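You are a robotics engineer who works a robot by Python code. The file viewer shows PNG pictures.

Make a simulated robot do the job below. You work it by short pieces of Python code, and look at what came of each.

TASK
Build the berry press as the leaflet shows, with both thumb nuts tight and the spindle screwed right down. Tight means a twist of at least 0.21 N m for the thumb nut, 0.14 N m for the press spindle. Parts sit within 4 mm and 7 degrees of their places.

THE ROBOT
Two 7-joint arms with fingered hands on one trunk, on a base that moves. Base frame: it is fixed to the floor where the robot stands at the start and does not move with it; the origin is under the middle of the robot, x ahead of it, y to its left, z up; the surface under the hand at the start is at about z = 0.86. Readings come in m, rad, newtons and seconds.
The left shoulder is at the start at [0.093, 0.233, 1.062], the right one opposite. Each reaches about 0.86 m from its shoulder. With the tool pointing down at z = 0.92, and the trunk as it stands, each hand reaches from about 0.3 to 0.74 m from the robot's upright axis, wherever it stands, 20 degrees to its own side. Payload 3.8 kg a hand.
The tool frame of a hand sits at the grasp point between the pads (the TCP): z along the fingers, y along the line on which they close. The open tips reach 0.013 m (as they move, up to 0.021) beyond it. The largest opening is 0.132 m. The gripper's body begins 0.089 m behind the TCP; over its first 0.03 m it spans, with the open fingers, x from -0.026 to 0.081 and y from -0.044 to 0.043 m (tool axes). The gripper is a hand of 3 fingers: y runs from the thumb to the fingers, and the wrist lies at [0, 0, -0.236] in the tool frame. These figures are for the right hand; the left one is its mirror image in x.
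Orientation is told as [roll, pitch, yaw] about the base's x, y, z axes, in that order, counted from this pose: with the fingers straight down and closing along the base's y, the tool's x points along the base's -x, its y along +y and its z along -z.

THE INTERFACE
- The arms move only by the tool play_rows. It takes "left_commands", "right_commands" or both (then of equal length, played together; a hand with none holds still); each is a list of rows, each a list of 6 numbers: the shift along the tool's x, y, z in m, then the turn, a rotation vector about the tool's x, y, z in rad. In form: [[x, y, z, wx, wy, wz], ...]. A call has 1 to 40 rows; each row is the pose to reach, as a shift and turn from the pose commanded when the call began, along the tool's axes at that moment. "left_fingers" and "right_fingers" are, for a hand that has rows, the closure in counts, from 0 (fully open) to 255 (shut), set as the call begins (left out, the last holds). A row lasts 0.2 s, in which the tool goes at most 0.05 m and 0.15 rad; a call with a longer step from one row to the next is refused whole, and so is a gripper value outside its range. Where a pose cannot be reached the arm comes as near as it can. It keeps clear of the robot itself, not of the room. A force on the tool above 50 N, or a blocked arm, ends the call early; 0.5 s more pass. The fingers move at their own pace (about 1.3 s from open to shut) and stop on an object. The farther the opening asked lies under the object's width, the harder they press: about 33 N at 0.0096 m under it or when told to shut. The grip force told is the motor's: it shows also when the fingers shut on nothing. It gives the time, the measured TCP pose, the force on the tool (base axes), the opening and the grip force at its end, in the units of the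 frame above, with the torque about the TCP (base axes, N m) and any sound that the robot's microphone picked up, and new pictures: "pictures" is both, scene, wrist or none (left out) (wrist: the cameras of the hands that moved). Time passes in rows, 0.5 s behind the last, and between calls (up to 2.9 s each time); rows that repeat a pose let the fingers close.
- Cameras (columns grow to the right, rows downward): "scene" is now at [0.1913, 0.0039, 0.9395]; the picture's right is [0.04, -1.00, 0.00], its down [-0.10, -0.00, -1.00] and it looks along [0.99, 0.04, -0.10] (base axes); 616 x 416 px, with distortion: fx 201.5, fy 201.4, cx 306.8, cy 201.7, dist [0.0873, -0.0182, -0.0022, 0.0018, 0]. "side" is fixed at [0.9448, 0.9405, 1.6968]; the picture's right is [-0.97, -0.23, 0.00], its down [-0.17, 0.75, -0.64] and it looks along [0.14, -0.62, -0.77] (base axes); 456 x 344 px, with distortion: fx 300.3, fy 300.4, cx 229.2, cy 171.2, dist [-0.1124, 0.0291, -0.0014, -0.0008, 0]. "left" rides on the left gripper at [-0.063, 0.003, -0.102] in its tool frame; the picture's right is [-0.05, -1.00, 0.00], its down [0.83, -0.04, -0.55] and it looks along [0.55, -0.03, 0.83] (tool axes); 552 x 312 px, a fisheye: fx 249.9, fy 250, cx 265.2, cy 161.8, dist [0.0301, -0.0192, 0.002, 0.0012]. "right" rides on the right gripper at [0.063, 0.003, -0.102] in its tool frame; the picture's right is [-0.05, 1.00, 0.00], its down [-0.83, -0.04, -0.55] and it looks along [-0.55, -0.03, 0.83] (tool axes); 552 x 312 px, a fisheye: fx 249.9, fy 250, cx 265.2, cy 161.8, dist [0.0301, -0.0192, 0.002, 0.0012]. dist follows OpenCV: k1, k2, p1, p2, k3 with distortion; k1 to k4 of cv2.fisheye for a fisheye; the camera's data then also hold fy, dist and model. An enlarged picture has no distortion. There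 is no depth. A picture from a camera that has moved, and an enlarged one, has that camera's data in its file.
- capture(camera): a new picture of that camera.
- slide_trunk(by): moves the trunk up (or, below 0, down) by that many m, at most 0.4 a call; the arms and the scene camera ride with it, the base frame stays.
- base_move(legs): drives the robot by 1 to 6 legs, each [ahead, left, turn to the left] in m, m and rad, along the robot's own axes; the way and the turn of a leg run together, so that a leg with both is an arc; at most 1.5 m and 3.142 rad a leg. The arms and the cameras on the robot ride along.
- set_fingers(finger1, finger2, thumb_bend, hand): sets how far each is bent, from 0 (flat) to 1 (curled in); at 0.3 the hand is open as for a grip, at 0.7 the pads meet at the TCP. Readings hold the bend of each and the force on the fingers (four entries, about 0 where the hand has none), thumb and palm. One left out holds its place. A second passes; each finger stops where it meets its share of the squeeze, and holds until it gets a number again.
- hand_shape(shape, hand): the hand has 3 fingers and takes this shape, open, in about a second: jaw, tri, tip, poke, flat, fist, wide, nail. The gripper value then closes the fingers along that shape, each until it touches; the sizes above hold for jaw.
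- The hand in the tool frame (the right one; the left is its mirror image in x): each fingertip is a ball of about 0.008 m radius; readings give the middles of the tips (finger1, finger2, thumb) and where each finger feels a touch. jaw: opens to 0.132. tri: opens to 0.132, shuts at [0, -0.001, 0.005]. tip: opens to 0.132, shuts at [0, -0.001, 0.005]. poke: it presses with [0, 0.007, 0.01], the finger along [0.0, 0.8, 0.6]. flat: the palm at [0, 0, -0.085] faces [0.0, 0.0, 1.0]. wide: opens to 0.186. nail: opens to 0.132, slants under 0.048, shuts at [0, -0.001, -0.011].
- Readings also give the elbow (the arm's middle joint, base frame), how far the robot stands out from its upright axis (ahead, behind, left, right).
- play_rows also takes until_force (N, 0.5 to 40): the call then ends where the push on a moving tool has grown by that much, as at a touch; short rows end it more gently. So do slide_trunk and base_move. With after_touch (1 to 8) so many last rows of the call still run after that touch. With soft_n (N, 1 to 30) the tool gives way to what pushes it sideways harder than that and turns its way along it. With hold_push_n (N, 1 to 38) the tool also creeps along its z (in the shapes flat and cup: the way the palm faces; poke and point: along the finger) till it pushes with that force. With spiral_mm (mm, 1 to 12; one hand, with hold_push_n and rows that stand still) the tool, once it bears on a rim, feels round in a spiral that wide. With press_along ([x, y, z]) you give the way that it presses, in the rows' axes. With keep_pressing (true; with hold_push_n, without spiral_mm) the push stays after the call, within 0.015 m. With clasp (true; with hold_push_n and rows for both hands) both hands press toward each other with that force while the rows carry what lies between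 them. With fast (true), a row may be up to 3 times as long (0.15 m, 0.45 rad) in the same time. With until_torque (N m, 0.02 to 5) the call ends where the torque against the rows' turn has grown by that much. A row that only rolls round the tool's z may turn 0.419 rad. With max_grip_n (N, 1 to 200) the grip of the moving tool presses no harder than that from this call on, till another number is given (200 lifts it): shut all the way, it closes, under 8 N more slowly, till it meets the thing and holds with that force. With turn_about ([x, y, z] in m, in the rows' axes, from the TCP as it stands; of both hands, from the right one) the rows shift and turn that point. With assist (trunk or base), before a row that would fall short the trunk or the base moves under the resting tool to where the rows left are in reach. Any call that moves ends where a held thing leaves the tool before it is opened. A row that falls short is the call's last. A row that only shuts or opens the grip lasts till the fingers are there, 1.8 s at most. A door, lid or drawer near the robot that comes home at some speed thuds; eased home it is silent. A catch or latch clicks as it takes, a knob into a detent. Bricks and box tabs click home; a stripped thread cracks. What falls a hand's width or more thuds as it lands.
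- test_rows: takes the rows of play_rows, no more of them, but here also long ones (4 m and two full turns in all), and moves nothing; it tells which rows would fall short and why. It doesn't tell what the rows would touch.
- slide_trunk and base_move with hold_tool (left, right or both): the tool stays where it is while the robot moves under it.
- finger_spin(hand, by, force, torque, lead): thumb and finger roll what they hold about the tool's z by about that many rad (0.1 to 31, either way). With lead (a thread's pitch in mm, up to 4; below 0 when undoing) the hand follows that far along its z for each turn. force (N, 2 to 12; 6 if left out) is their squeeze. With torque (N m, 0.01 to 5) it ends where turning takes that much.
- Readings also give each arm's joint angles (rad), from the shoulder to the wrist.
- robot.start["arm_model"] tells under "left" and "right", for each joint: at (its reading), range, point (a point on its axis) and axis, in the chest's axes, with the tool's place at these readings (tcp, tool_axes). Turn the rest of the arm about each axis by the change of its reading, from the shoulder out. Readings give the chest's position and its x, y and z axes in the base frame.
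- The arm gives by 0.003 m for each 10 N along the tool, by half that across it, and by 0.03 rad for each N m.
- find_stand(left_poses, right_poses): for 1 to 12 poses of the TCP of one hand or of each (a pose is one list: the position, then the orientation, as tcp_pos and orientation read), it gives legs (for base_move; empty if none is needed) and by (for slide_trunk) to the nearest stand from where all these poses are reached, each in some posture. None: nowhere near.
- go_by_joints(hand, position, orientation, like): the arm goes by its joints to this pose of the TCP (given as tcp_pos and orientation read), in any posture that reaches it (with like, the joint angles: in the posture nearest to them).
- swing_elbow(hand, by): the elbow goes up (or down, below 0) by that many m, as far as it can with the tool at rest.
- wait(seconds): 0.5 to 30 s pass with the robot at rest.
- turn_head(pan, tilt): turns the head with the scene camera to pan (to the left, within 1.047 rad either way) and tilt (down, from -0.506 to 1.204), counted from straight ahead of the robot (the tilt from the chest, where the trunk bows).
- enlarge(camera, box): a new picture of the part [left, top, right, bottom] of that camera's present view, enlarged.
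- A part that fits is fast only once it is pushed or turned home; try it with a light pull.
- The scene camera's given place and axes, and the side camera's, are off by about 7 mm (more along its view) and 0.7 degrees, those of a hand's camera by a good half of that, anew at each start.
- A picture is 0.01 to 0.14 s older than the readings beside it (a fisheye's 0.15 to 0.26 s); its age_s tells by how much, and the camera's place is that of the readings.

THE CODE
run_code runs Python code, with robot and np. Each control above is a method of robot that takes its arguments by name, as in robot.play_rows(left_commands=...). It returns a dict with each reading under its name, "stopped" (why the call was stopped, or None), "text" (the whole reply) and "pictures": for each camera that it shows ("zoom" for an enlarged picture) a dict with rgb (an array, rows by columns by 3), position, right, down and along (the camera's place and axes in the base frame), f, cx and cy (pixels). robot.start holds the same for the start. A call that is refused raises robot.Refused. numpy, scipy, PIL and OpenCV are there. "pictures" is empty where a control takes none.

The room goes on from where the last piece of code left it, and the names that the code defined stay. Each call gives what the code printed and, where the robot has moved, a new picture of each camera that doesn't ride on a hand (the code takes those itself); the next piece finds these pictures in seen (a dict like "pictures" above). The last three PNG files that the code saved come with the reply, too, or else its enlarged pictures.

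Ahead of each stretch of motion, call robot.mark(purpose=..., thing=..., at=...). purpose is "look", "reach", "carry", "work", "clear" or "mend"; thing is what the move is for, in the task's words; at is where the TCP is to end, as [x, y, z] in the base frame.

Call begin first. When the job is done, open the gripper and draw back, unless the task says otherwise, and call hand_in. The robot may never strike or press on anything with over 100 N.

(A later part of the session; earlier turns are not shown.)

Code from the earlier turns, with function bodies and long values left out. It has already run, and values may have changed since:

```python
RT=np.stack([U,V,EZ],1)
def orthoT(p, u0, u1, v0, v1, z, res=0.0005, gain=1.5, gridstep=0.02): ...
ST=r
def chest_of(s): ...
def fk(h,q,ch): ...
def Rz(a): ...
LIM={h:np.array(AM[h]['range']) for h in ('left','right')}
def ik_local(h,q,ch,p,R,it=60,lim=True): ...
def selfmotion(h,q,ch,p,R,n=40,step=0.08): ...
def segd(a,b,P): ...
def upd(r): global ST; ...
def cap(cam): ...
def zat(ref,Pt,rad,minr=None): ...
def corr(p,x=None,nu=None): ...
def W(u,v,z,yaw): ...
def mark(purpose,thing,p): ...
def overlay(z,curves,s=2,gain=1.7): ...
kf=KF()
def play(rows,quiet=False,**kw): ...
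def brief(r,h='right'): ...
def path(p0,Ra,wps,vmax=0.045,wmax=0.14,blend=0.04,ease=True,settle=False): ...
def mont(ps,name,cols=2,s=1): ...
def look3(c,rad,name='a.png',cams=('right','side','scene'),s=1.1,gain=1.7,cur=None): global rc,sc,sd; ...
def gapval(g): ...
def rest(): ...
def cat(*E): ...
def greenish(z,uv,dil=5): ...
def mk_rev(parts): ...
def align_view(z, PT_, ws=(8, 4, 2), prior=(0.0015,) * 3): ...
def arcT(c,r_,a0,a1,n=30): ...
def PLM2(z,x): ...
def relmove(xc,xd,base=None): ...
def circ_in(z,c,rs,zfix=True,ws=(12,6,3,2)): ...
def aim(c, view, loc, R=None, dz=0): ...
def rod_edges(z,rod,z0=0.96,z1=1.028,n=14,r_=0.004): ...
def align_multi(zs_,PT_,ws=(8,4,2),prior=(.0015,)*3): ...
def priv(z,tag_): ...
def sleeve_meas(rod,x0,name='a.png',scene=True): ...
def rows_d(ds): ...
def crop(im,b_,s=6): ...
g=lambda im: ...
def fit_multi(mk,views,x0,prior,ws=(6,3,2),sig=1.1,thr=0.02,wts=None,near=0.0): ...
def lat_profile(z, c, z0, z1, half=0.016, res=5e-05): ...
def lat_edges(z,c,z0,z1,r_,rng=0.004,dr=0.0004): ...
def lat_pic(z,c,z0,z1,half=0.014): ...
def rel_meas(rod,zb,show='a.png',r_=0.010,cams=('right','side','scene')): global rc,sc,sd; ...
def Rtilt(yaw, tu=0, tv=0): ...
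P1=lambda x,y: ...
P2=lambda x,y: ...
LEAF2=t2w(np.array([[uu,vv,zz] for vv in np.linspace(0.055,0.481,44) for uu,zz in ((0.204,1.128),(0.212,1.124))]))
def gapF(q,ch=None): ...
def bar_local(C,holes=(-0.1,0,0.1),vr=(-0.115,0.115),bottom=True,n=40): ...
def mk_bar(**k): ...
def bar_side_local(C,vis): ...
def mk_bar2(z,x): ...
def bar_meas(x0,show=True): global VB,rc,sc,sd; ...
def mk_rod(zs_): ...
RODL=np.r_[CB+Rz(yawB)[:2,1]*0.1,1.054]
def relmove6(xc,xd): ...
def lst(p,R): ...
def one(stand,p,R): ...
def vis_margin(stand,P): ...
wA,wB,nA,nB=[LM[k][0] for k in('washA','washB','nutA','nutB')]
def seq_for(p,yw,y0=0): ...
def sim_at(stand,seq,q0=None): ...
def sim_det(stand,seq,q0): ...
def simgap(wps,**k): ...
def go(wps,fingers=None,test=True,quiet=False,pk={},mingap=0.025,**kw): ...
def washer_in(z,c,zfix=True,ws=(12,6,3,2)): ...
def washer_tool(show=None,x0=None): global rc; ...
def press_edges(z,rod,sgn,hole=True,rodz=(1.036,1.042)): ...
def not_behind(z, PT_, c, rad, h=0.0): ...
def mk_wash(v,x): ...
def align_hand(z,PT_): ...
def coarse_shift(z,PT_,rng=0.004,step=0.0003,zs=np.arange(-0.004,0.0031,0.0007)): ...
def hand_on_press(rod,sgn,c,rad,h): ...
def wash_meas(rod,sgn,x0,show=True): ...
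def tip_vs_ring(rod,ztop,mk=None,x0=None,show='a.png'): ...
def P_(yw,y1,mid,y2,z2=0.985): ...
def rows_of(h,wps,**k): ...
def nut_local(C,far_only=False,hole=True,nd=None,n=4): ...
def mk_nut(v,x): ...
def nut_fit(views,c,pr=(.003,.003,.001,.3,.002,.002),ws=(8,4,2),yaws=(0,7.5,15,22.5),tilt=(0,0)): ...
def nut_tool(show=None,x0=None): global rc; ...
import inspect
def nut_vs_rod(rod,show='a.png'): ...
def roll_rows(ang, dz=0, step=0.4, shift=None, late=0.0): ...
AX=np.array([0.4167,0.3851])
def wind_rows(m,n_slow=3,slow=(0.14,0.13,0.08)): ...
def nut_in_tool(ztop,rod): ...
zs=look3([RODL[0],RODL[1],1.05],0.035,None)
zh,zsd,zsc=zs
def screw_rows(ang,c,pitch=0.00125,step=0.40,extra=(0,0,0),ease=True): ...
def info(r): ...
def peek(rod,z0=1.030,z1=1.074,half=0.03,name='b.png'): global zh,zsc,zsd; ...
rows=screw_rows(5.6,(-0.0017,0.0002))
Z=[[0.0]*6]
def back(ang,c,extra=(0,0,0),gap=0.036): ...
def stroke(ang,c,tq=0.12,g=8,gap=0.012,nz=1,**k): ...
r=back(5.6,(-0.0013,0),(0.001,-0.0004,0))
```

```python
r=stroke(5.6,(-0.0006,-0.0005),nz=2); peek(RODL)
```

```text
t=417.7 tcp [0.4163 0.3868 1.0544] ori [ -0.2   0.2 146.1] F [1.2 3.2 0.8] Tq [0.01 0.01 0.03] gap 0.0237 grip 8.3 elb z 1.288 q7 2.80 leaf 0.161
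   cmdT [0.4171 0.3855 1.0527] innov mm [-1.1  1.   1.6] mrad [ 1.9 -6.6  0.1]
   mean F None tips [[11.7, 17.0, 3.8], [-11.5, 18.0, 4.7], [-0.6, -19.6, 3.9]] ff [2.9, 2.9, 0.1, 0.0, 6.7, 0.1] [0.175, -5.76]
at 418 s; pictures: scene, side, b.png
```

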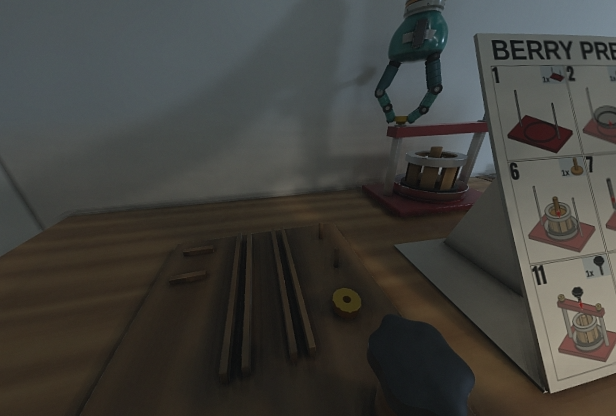

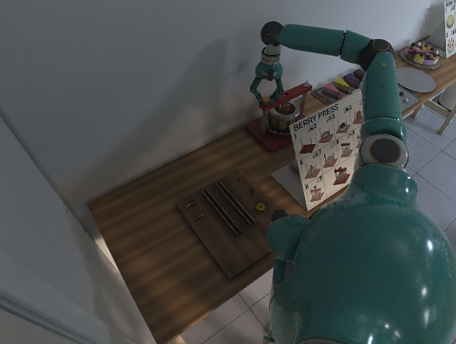

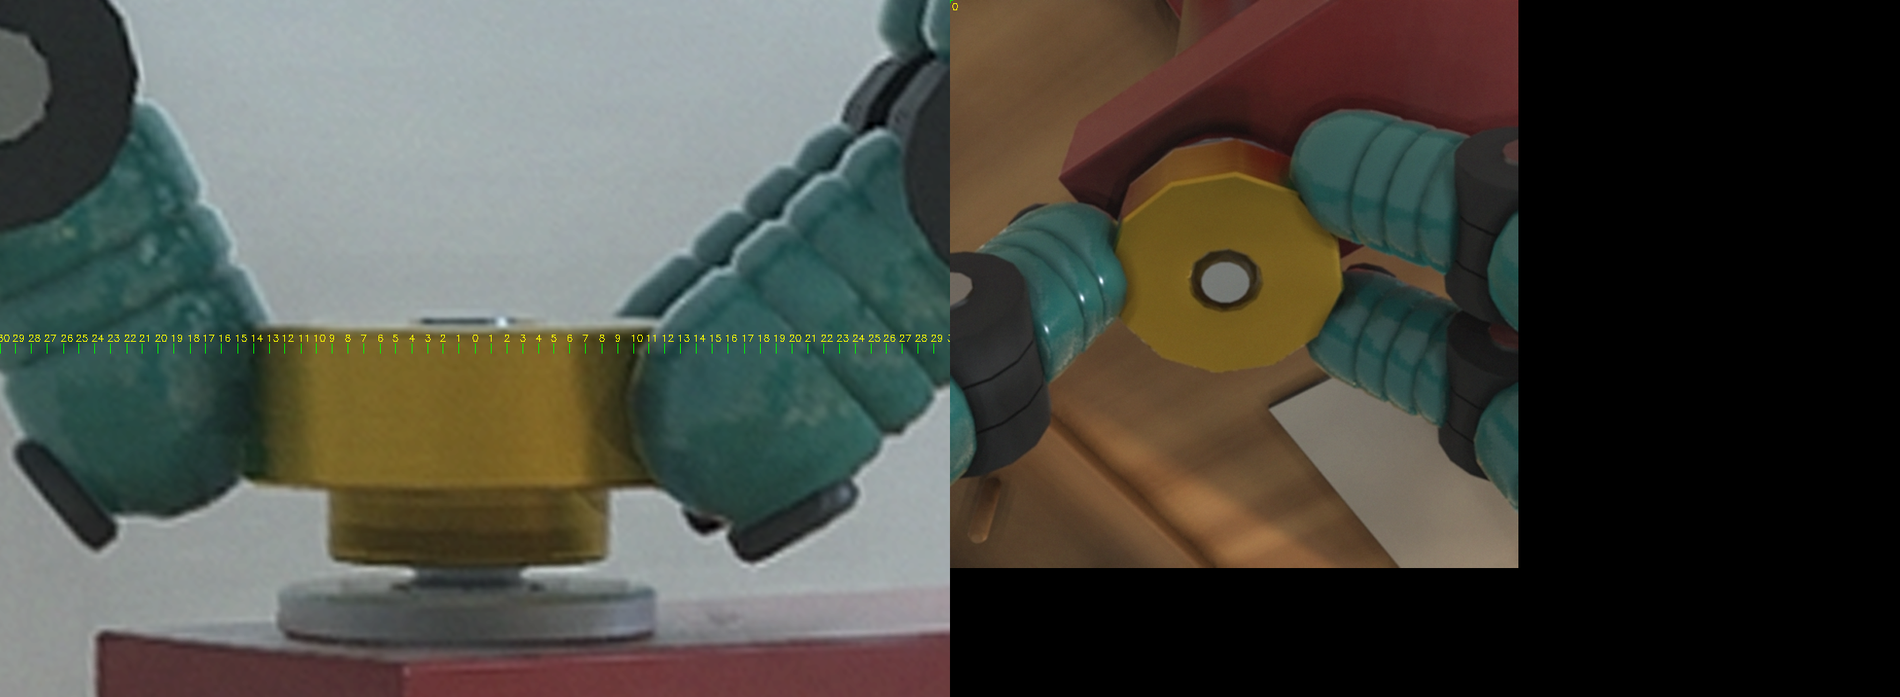

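```python
r=back(5.6,(-0.0006,0),(0.0002,0,0))
r=stroke(5.6,(-0.0004,0),nz=2); peek(RODL)
```

```text
t=422.2 tcp [0.4164 0.3848 1.0545] ori [  0.1  -0.2 107.5] F [ 0.2  0.2 -0.6] Tq [ 0.01  0.01 -0.01] gap 0.0363 grip 0.0 elb z 1.284 q7 -2.81 leaf 0.154
   cmdT [0.4167 0.3853 1.053 ] innov mm [-0.4 -0.6  1.8] mrad [ 4.   1.7 10.3]
t=426.5 tcp [0.4183 0.3861 1.052 ] ori [ -0.1  -0.1 146.3] F [2.  1.7 0.8] Tq [ 0.03 -0.02  0.02] gap 0.0228 grip 7.5 elb z 1.286 q7 2.79 leaf 0.160
   cmdT [0.417  0.3855 1.0518] innov mm [ 1.1  0.4 -0.1] mrad [ 3.  -1.1  2.5]
   mean F None tips [[11.7, 15.1, 4.3], [-11.9, 18.7, 4.6], [-0.1, -20.6, 3.7]] ff [3.0, 3.3, 0.0, 0.1, 7.8, 0.0] [0.175, -5.76]
at 427 s; pictures: scene, side, b.png
```

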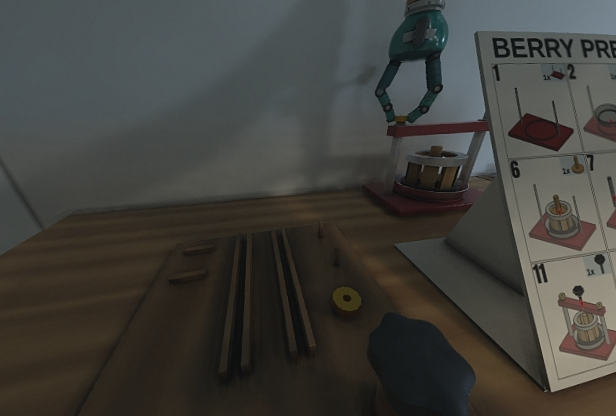

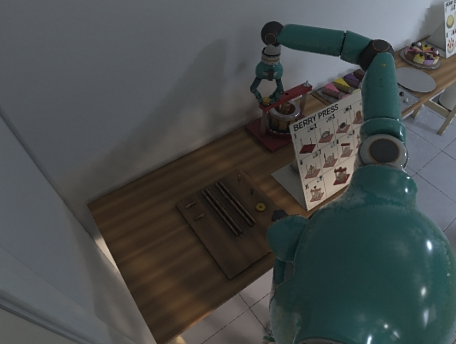

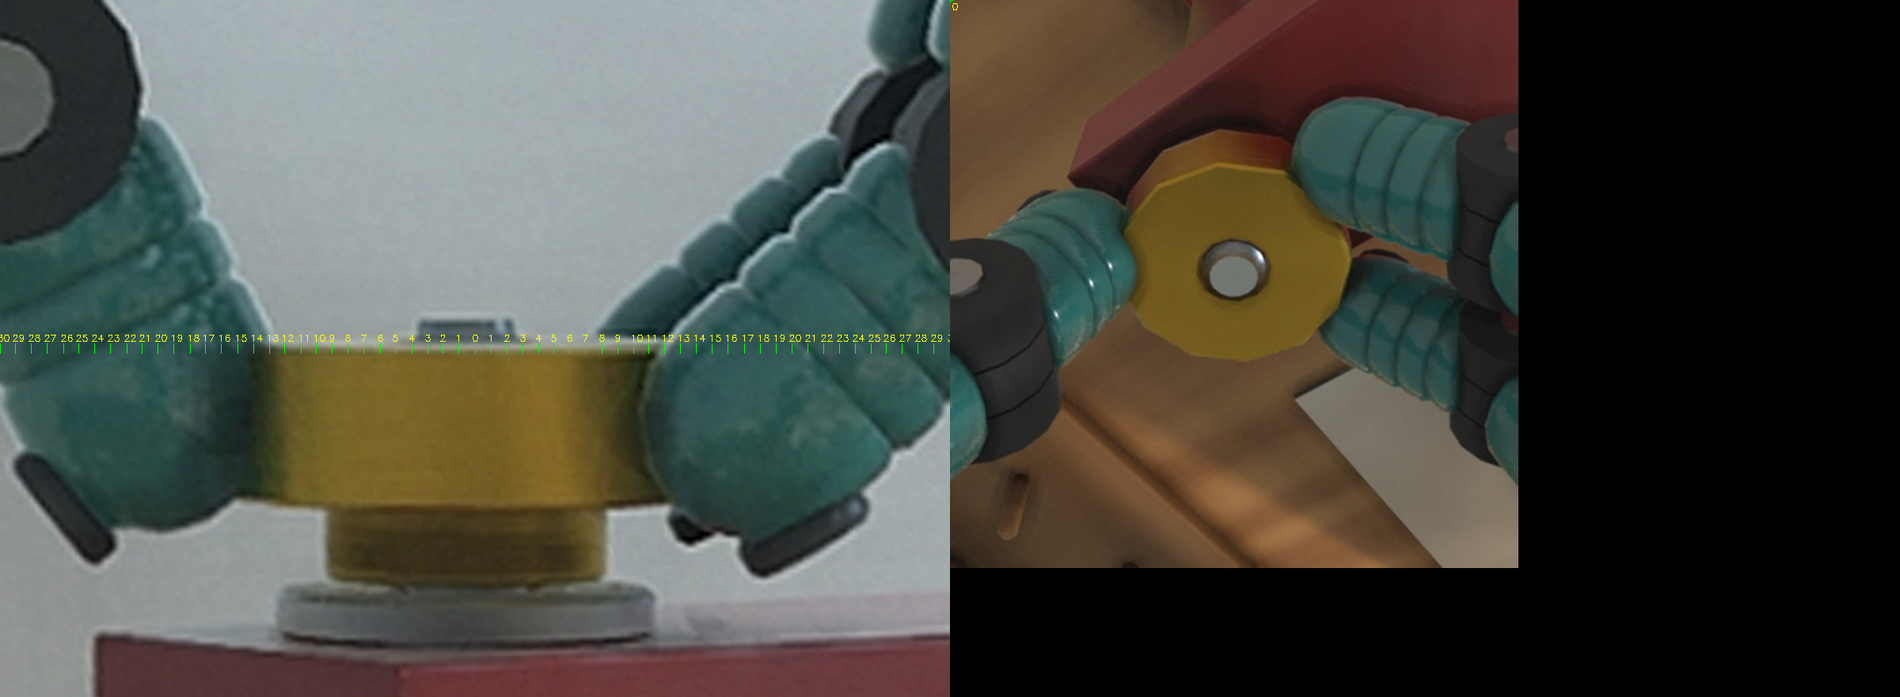

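```python
r=back(5.6,(-0.0006,0),(0.0004,0,0))
x=None; rc=cap('right'); x=nut_in_tool(1.0522,AX)
rows=Z*2+screw_rows(5.4,(0,0),pitch=0,step=0.3)
r=play(rows,right_fingers=gapval(0.012),max_grip_n=12,until_torque=0.10); info(r); peek(RODL)
```

```text
t=431.0 tcp [0.4166 0.3842 1.052 ] ori [  0.1  -0.3 107.3] F [ 0.3 -0.2  0.7] Tq [-0.03  0.02 -0.02] gap 0.0365 grip 0.2 elb z 1.278 q7 -2.81 leaf 0.152
   cmdT [0.4166 0.3855 1.0519] innov mm [ 0.  -1.5  0.2] mrad [5.2 1.2 4.3]
nut [0.4169 0.3849 1.052 ] 16.6 0.065 [50] in tool mm [-0.5 -1.  -0.7]
   KF reset [ 0.0011  0.0021 -0.001   0.0014 -0.0046  1.6507]
t=435.8 tcp [0.416  0.3878 1.0509] ori [  -0.2   -0.1 -158.3] F [-0.4  0.2 -0.5] Tq [-0.05  0.07 -0.05] gap 0.0237 grip 12.0 elb z 1.284 q7 1.83 leaf 0.157
   > stopped in row 19 (right hand): the torque grew by the amount asked; the commanded pose is now the measured one
   cmdT [0.416  0.3878 1.0509] innov mm [-0.6  2.3 -1. ] mrad [   4.1   -2.5 1650.7]
   mean F None tips [[12.4, 15.4, 4.3], [-12.5, 17.4, 4.2], [-0.6, -19.3, 3.6]] ff [5.7, 6.8, 0.0, 0.1, 8.9, 0.0] [1.047, -4.712]
at 436 s; pictures: scene, side, b.png
```

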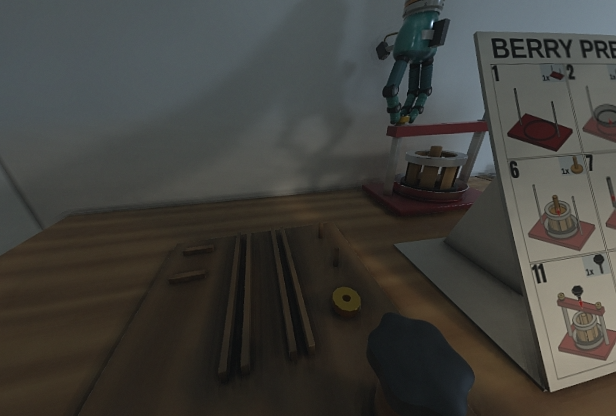

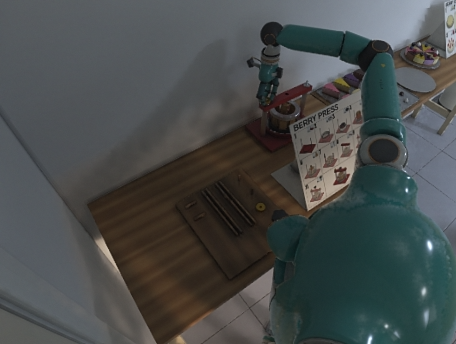

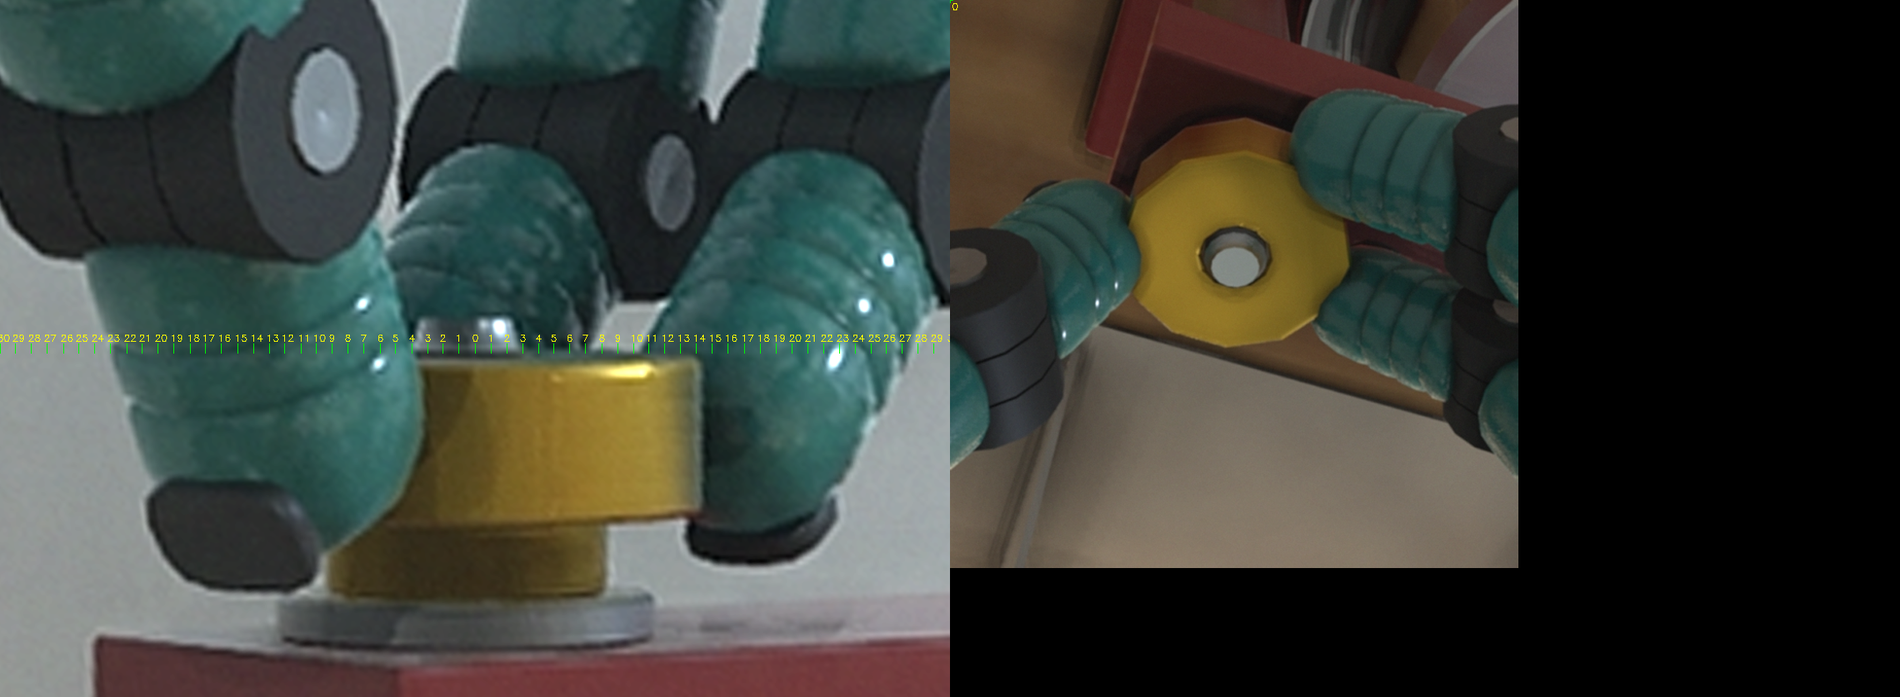

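```python
r=play(Z*2,right_fingers=gapval(0.006),max_grip_n=26); info(r)
r=play([[0,0,0,0,0,0.04*k] for k in range(1,24)],until_torque=0.28); info(r); peek(RODL)
```

```text
t=436.6 tcp [0.416  0.3877 1.0507] ori [  -0.1   -0.2 -158.3] F [ 0.8  2.3 -0.6] Tq [-0.06 -0.    0.  ] gap 0.0225 grip 26.3 elb z 1.284 q7 1.83 leaf 0.157
   cmdT [0.4159 0.3876 1.0509] innov mm [-0.1 -0.5 -0. ] mrad [-2.6  1.1  0. ]
   mean F [ 0.1  1.9 -0. ] tips [[12.0, 14.8, 4.6], [-11.1, 16.9, 4.9], [-0.6, -19.3, 3.6]] ff [13.2, 13.5, 0.0, 0.1, 22.8, 0.0] [1.047, -4.712]
t=441.0 tcp [0.4165 0.3876 1.0511] ori [  -0.2    0.1 -175.7] F [ 3.8  2.5 -0.3] Tq [-0.05 -0.03  0.2 ] gap 0.0222 grip 25.7 elb z 1.282 q7 2.13 leaf 0.157
   > stopped in row 9 (right hand): the torque grew by the amount asked; the commanded pose is now the measured one
   cmdT [0.4159 0.3874 1.051 ] innov mm [-0.  -0.4  0.3] mrad [ 2.  -4.4 -0.5]
   mean F None tips [[12.0, 14.8, 4.6], [-12.4, 16.9, 5.2], [-0.6, -19.3, 3.6]] ff [16.6, 11.5, 0.0, 0.0, 23.0, 0.0] [0.873, -5.061]
at 441 s; pictures: scene, side, b.png
```

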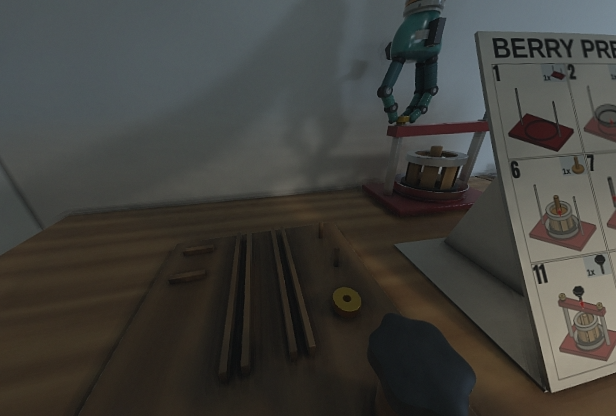

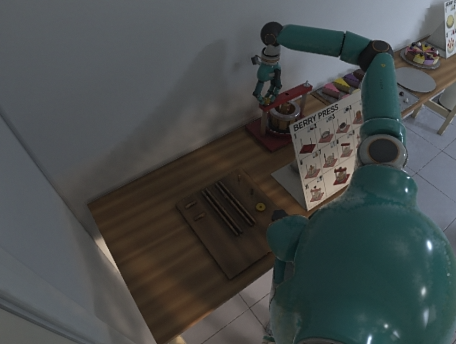

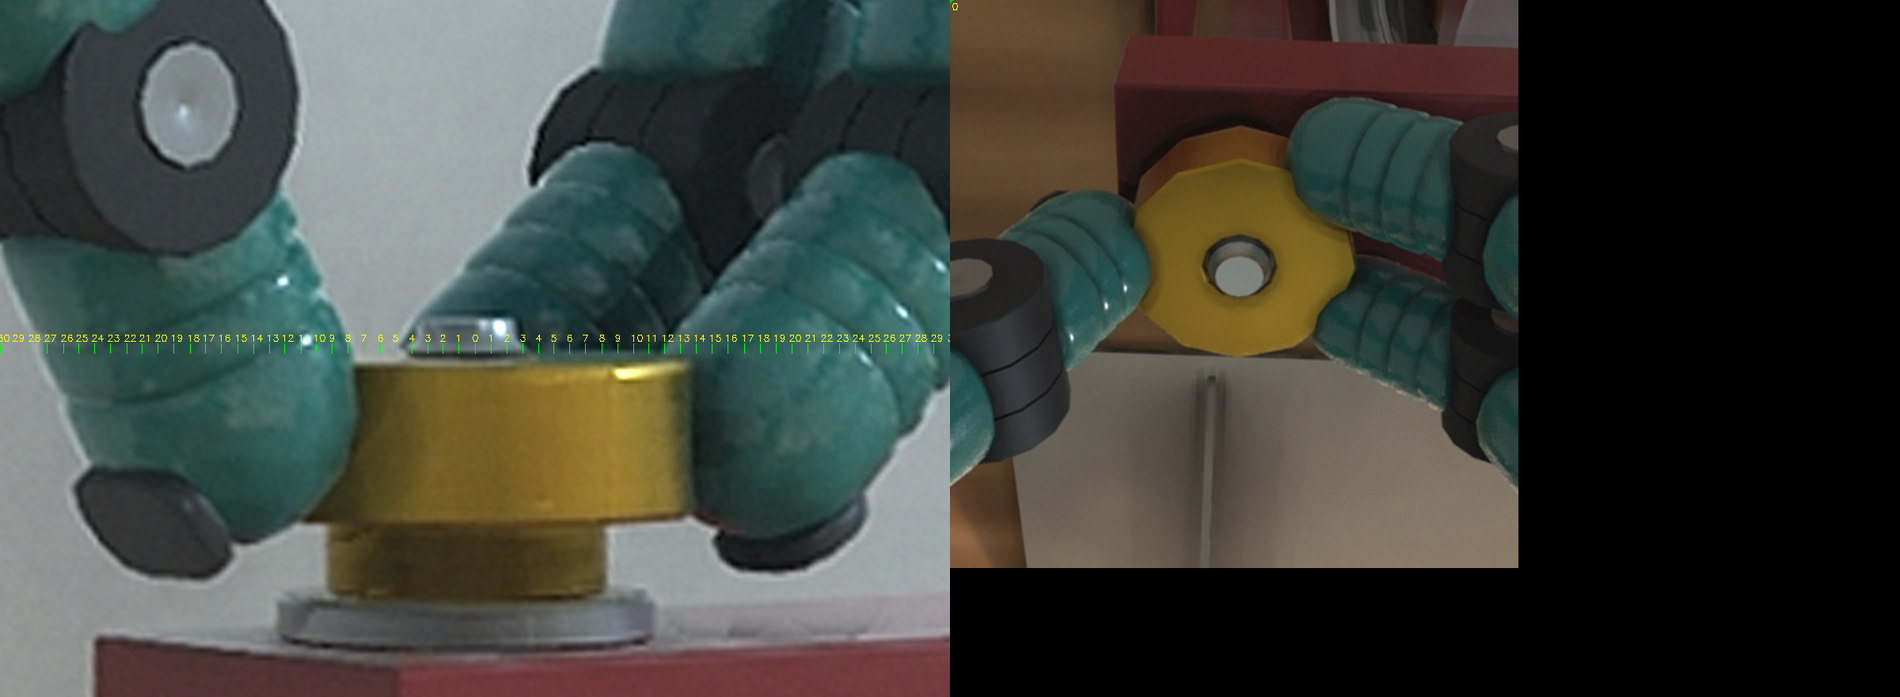

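```python
r=play([[0,0,0,0,0,0.03*k] for k in range(1,4)]+[[0,0,0,0,0,0.09]],until_torque=0.2); info(r)
c_=robot.capture(camera='right'); print([k for k in c_.keys()][:12], c_.get('right_ft_torque'))
r=rest(); brief(r); peek(RODL)
```

```text
KF reset [ 0.0008 -0.0026  0.0048 -0.0011 -0.0059  0.0037]
t=442.3 tcp [0.4187 0.3865 1.0532] ori [ -0.3   0.2 179.4] F [ 3.   3.  -8.5] Tq [0.01 0.02 0.33] gap 0.0221 grip 25.7 elb z 1.285 q7 2.22 leaf 0.157
   cmdT [0.4182 0.386  1.0558] innov mm [ 2.3 -1.4  4.8] mrad [ 3.1 -5.2  3.7]
   mean F None tips [[12.0, 14.8, 4.6], [-12.4, 16.9, 5.2], [-0.6, -19.3, 3.6]] ff [17.1, 10.5, 0.0, 0.1, 23.4, 0.1] [0.698, -5.236]
['stopped', 'text', 'taken', 'pictures'] None
t=442.8 tcp [0.4187 0.3865 1.0532] ori [ -0.3   0.2 179.4] F [ 3.3  2.8 -8.3] Tq [0.   0.01 0.32] gap 0.0221 grip 26.0 elb z 1.285 q7 2.22 leaf 0.157
at 443 s; pictures: scene, side, b.png
```

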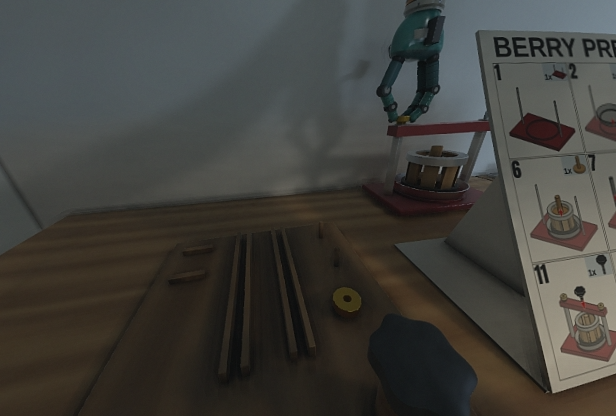

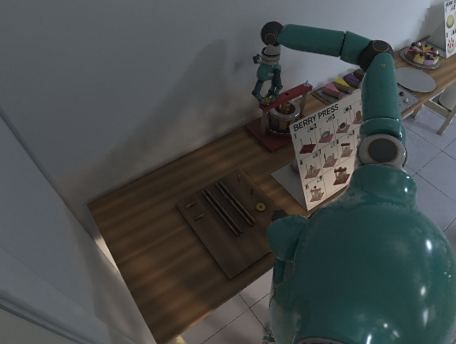

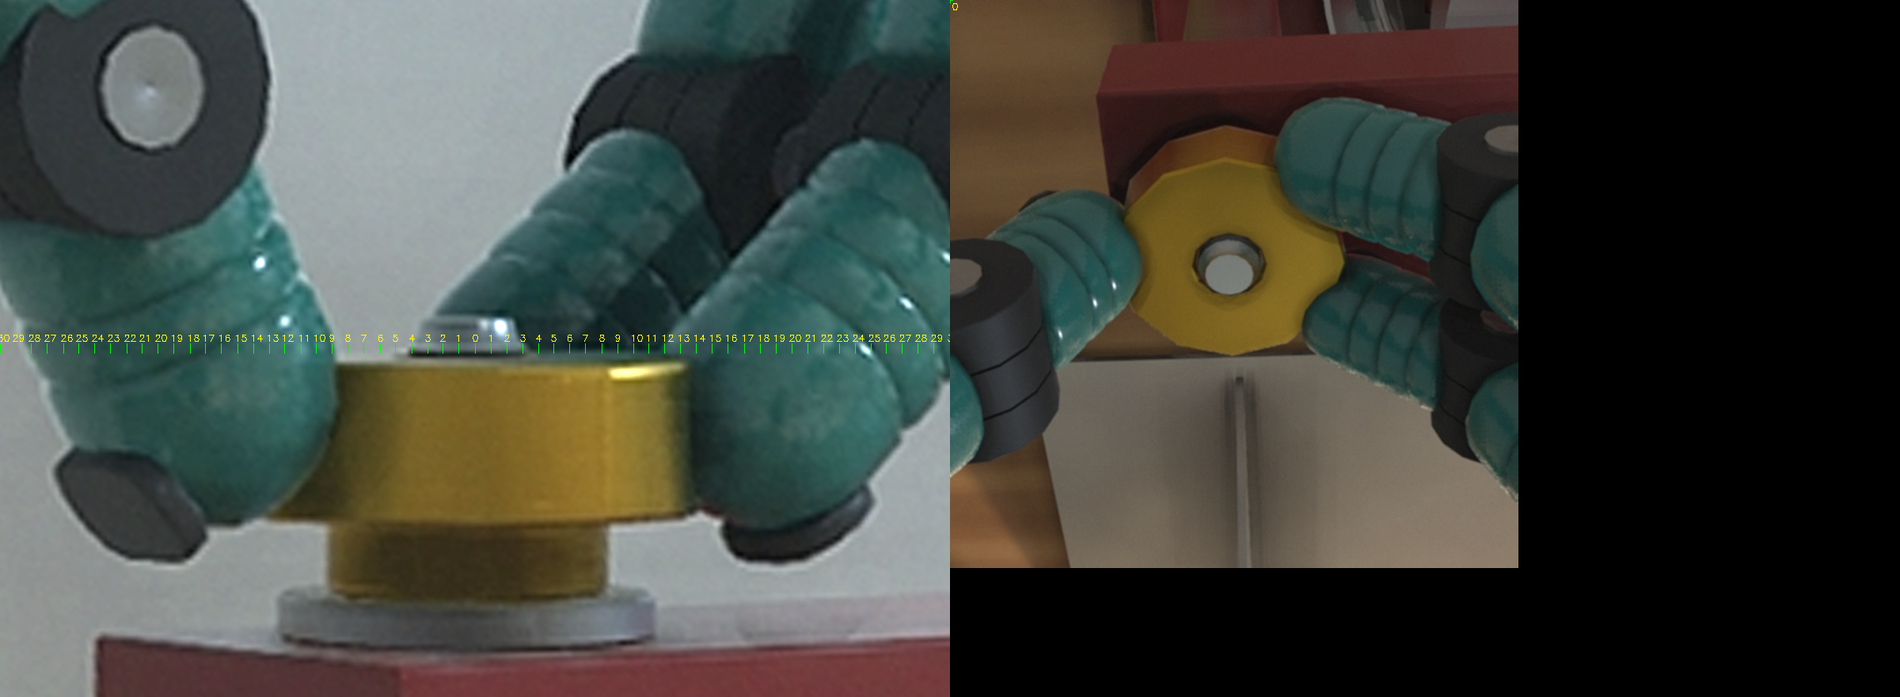

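```python
sd=cap('side'); sc=cap('scene')
z1=zat(sd,[0.12,0.61,0.89],0.09); z2=zat(sc,[0.14,0.61,0.89],0.07)
mont([overlay(z1,[],2,1.8),overlay(z2,[],1.6,2.2),orthoT(corr(z1),0.02,0.26,0.52,0.74,0.880,res=0.0003,gain=2)],'a.png',3)
print(np.round(ST['right_joint angles'],2)); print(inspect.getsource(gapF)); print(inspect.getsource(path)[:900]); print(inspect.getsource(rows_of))
```

```text
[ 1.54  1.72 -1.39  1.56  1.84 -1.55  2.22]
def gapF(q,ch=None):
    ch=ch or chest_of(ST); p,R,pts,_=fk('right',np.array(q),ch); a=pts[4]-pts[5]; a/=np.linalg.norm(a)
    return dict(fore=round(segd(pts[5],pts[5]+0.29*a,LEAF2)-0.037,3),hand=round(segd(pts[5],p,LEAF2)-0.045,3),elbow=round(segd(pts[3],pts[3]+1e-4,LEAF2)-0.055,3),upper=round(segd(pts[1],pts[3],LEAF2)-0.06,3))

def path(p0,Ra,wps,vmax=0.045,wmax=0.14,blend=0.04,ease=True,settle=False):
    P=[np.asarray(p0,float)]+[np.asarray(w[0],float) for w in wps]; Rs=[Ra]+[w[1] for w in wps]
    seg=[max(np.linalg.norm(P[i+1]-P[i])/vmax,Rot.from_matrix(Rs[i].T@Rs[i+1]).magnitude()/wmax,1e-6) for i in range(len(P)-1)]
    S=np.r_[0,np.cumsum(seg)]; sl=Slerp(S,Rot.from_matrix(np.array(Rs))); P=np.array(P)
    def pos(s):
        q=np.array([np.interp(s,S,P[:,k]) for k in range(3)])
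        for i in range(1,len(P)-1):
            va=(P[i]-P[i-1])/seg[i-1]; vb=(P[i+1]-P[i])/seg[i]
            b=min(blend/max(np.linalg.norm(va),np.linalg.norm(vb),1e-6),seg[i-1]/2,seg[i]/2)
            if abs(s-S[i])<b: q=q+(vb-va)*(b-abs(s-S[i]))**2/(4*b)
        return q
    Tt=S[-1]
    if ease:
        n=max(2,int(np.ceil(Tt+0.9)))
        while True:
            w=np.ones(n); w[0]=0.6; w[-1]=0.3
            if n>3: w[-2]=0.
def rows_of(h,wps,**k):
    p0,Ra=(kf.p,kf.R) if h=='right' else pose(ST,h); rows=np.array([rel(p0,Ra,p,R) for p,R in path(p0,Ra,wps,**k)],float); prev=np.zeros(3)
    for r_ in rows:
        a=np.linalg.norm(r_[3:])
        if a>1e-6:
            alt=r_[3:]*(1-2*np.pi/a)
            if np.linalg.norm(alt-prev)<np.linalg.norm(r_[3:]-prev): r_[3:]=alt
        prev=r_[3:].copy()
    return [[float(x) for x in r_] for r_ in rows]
at 443 s; pictures: a.png
```

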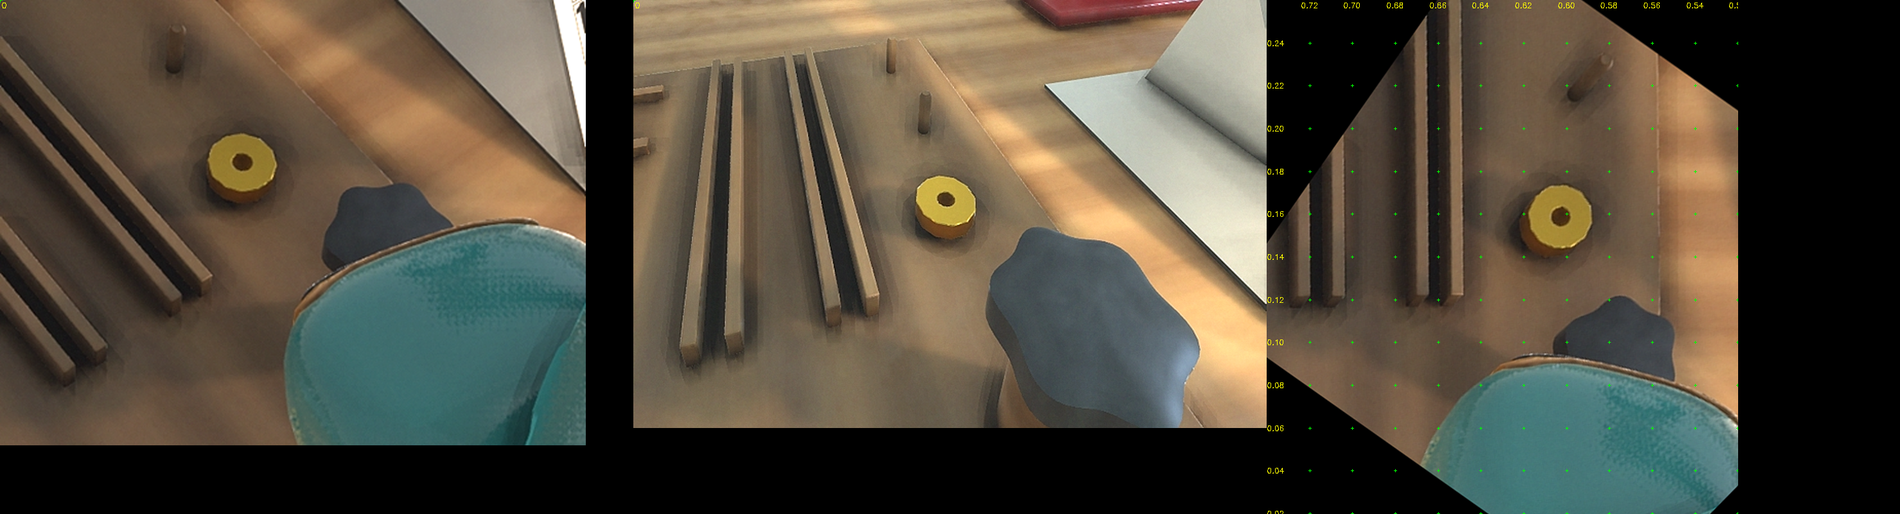

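```python
ch=chest_of(ST); q0=np.array(ST['right_joint angles'])
pA,RA=W(0.4167,0.385,1.095,-120)
q=q0.copy(); pa,Ra=fk('right',q,ch)[:2]
for p,R in path(pa,Ra,[W(0.4167,0.385,1.075,-178),(pA,RA)]): q,e=ik_local('right',q,ch,p,R)
print(q.round(2),fk('right',q,ch)[2][3][2])
def wB(yb=147): return [W(0.33,0.52,1.09,0),W(0.19,0.61,1.02,100),W(nB[0],nB[1]+0.004,0.955,yb),W(nB[0],nB[1],0.8853,yb)]
for qq in selfmotion('right',q,ch,pA,RA,n=20,step=0.1)[16::2]:
    ez=fk('right',qq,ch)[2][3][2]; q_=qq.copy(); m=9; em=0
    for p,R in path(pA,RA,wB(),wmax=0.4):
        q_,e=ik_local('right',q_,ch,p,R); m=min(m,min(gapF(q_,ch).values())); em=max(em,e)
    print(qq.round(2),'elb %.3f'%ez,'gap',m,'err %.4f'%em,q_.round(2))
print(LIM)
```

```text
[ 1.59  1.72 -1.32  1.51  1.84 -1.68  1.15] 1.2906213861502072
[ 1.34  1.69 -1.02  1.5   1.8  -1.74  1.17] elb 1.274 gap -0.048 err 0.0000 [ 1.02  1.18 -1.07  2.44  1.31 -1.55 -2.21]
[ 1.46  1.71 -1.17  1.5   1.82 -1.71  1.16] elb 1.283 gap -0.03 err 0.0000 [ 1.13  1.22 -1.2   2.45  1.33 -1.47 -2.19]
[ 1.59  1.72 -1.32  1.51  1.84 -1.68  1.15] elb 1.291 gap -0.019 err 0.0000 [ 1.24  1.24 -1.33  2.45  1.34 -1.39 -2.17]
[ 1.71  1.72 -1.48  1.51  1.86 -1.65  1.15] elb 1.298 gap -0.009 err 0.0000 [ 1.35  1.25 -1.46  2.45  1.34 -1.32 -2.15]
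[ 1.84  1.72 -1.63  1.51  1.88 -1.63  1.14] elb 1.305 gap 0.001 err 0.0000 [ 1.46  1.26 -1.59  2.45  1.35 -1.24 -2.13]
[ 1.96  1.72 -1.78  1.51  1.9  -1.6   1.13] elb 1.313 gap 0.01 err 0.0000 [ 1.57  1.25 -1.72  2.45  1.35 -1.17 -2.12]
[ 2.08  1.71 -1.93  1.5   1.93 -1.57  1.12] elb 1.320 gap 0.018 err 0.0000 [ 1.67  1.24 -1.83  2.45  1.36 -1.11 -2.1 ]
[ 2.2   1.7  -2.09  1.5   1.95 -1.54  1.11] elb 1.329 gap 0.026 err 0.0000 [ 1.76  1.22 -1.94  2.45  1.36 -1.04 -2.08]
[ 2.32  1.68 -2.24  1.5   1.98 -1.51  1.09] elb 1.338 gap 0.033 err 0.0000 [ 1.84  1.19 -2.03  2.45  1.36 -0.98 -2.07]
[ 2.43  1.65 -2.4   1.49  2.02 -1.47  1.07] elb 1.348 gap 0.04 err 0.0000 [ 1.91  1.17 -2.11  2.44  1.37 -0.92 -2.05]
[ 2.53  1.61 -2.55  1.49  2.08 -1.43  1.05] elb 1.360 gap 0.045 err 0.0000 [ 1.96  1.14 -2.18  2.44  1.37 -0.88 -2.04]
[ 2.61  1.56 -2.69  1.48  2.14 -1.37  1.02] elb 1.374 gap 0.046 err 0.0001 [ 1.98  1.13 -2.2   2.44  1.37 -0.86 -2.04]
[ 2.68  1.5  -2.83  1.48  2.23 -1.31  0.97] elb 1.390 gap 0.046 err 0.0001 [ 1.98  1.13 -2.2   2.44  1.37 -0.86 -2.04]
{'left': array([[-1.1519,  2.9671],
       [-0.4014,  2.5656],
       [-2.5656,  2.5656],
       [ 0.0349,  2.5133],
       [-2.8623,  2.8623],
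       [-2.0071,  2.0071],
       [-3.002 ,  3.002 ]]), 'right': array([[-1.1519,  2.9671],
       [-0.4014,  2.5656],
       [-2.5656,  2.5656],
       [ 0.0349,  2.5133],
       [-2.8623,  2.8623],
       [-2.0071,  2.0071],
       [-3.002 ,  3.002 ]])}
at 443 s; pictures: none, as the robot has not moved
```

```python
mark('clear','thumb nut',[0.4167,0.385,1.095])
wps=[W(0.4172,0.3858,1.075,-160),W(0.4167,0.385,1.095,-120)]
rows=Z+rows_of('right',wps,vmax=0.02,wmax=0.3)
r=play(rows,right_fingers=gapval(0.036),fast=True)
mark('reach','thumb nut',[nB[0],nB[1],0.8853])
ch=chest_of(ST); q=np.array(ST['right_joint angles']); p,R=fk('right',q,ch)[:2]; e0=fk('right',q,ch)[2][3][2]
S_=selfmotion('right',q,ch,p,R,n=40,step=0.05); k=int(np.argmin([abs(s[0]-2.45) for s in S_])); by=fk('right',S_[k],ch)[2][3][2]-e0; print(q.round(2),by)
r=upd(robot.swing_elbow(hand='right',by=float(by))); kf.update(r); brief(r); print(r['right_joint angles'])
print(simgap(wB(),wmax=0.4))
zs=look3([RODL[0],RODL[1],1.05],0.04)
```

```text
t=446.7 tcp [0.4128 0.3849 1.0978] ori [   0.1    0.6 -120.8] F [ 1.2 -0.6 -0.4] Tq [ 0.01 -0.01  0.01] gap 0.0361 grip 0.0 elb z 1.290 q7 1.18 leaf 0.167
   cmdT [0.4153 0.3849 1.0959] innov mm [-3.9 -0.1  2.8] mrad [  7.6  -6.8 -13.1]
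[ 1.55  1.72 -1.27  1.52  1.84 -1.69  1.18] 0.06002855032697485
t=448.8 tcp [0.4152 0.3869 1.0989] ori [   0.     0.6 -120.8] F [ 1.2  0.5 -0.1] Tq [0.03 0.04 0.03] gap 0.0361 grip 0.1 elb z 1.352 q7 1.09 leaf 0.204
[2.45, 1.656, -2.403, 1.501, 2.025, -1.471, 1.094]
(np.float64(0.04), array([ 1.9071,  1.1613, -2.1171,  2.437 ,  1.3691, -0.9204, -2.057 ]))
at 449 s; pictures: scene, side, a.png
```

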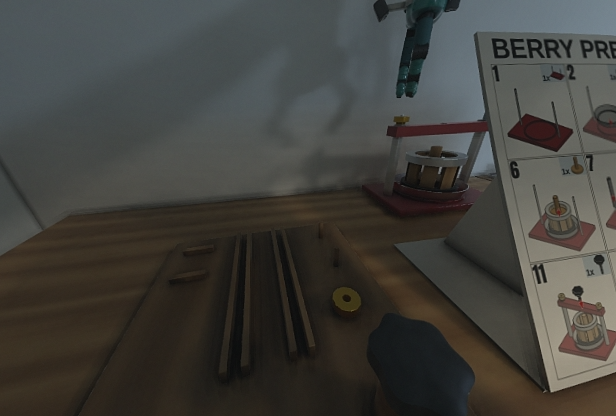

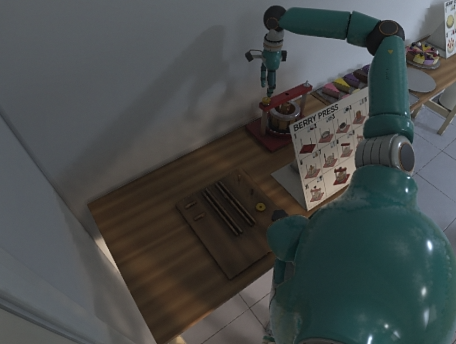

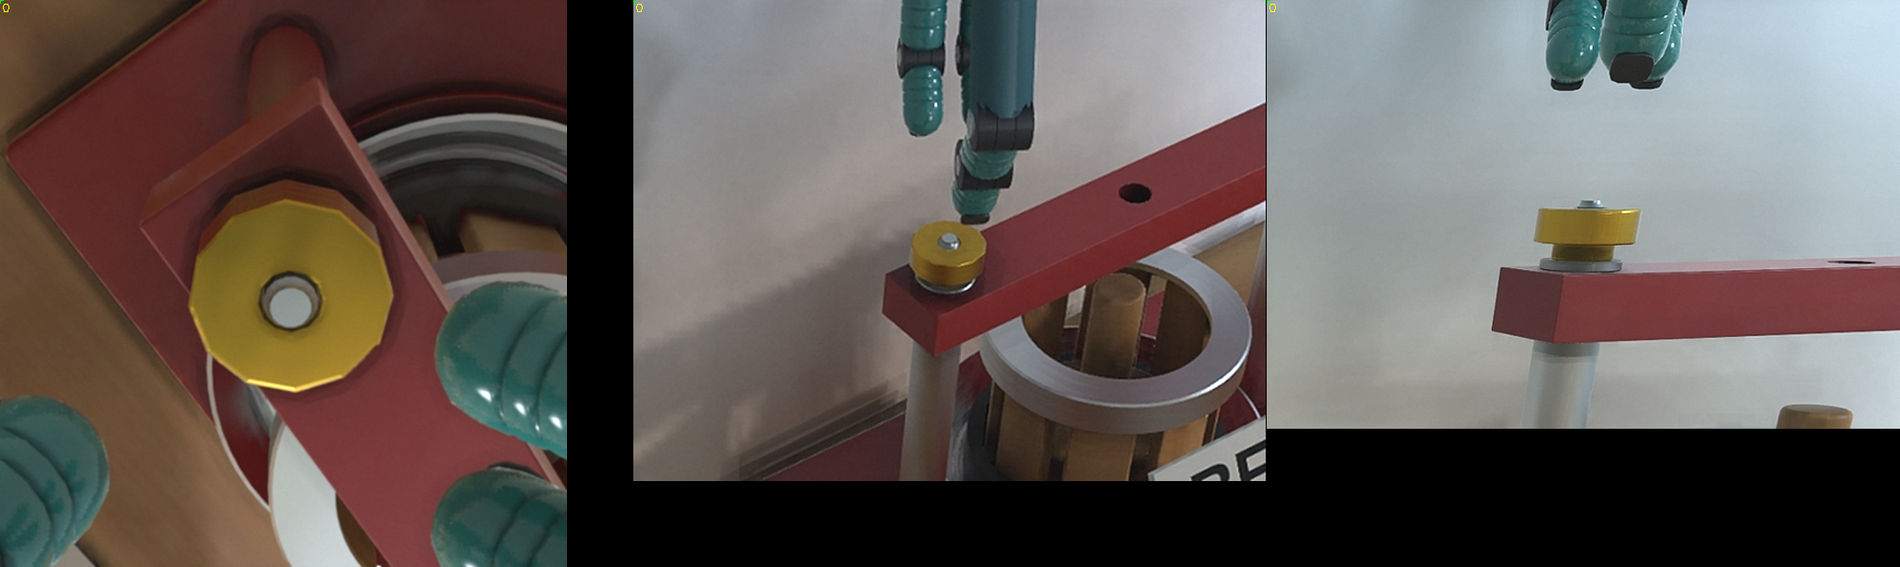

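```python
def camgap(wps,**k):
    m=9
    for p,R in path(kf.p,kf.R,wps,**k):
        m=min(m,segd(p+R@[0.02,0,-0.11],p+R@[0.068,0,-0.105],LEAF2)-0.02)
    return round(m,3)
wps=[W(0.35,0.54,1.10,-10),W(0.205,0.635,1.04,95),W(nB[0]+0.003,nB[1]+0.006,0.965,147),W(nB[0],nB[1],0.925,147)]
pk=dict(wmax=0.36,vmax=0.045,settle=True)
print(camgap(wps,**pk),simgap(wps,**pk),len(rows_of('right',wps,**pk)))
assert camgap(wps,**pk)>0.03
r=go(wps,pk=pk,fast=True,fingers=gapval(0.035)); r=rest(); brief(r); print(r['right_joint angles'],gapF(r['right_joint angles']))
print(simgap([W(nB[0],nB[1],0.8853,147)]))
zs=look3([nB[0],nB[1],0.89],0.06)
```

```text
0.055 (np.float64(0.062), array([ 1.9594,  1.247 , -2.022 ,  2.4702,  1.5145, -1.0084, -2.1416])) 17
t=453.1 tcp [0.157  0.6042 0.9284] ori [  0.    0.1 146.6] F [0.9 0.  0.3] Tq [ 0.03 -0.    0.01] gap 0.0355 grip 0.1 elb z 1.303 q7 -2.15 leaf 0.096
   cmdT [0.1566 0.6056 0.9258] innov mm [ 0.7 -1.4  3.4] mrad [-0.5 -0.8 -7.1]
t=453.6 tcp [0.157  0.6042 0.9284] ori [  0.1   0.1 146.6] F [-0.4  0.2  0. ] Tq [-0.01 -0.01 -0.03] gap 0.0355 grip 0.1 elb z 1.303 q7 -2.15 leaf 0.096
[1.864, 1.285, -1.899, 2.475, 1.518, -1.087, -2.152] {'fore': np.float64(0.057), 'hand': np.float64(0.087), 'elbow': np.float64(0.124), 'upper': np.float64(0.097)}
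(np.float64(0.027), array([ 1.762 ,  1.2114, -1.9449,  2.4413,  1.363 , -1.0361, -2.0857]))
at 454 s; pictures: scene, side, a.png
```

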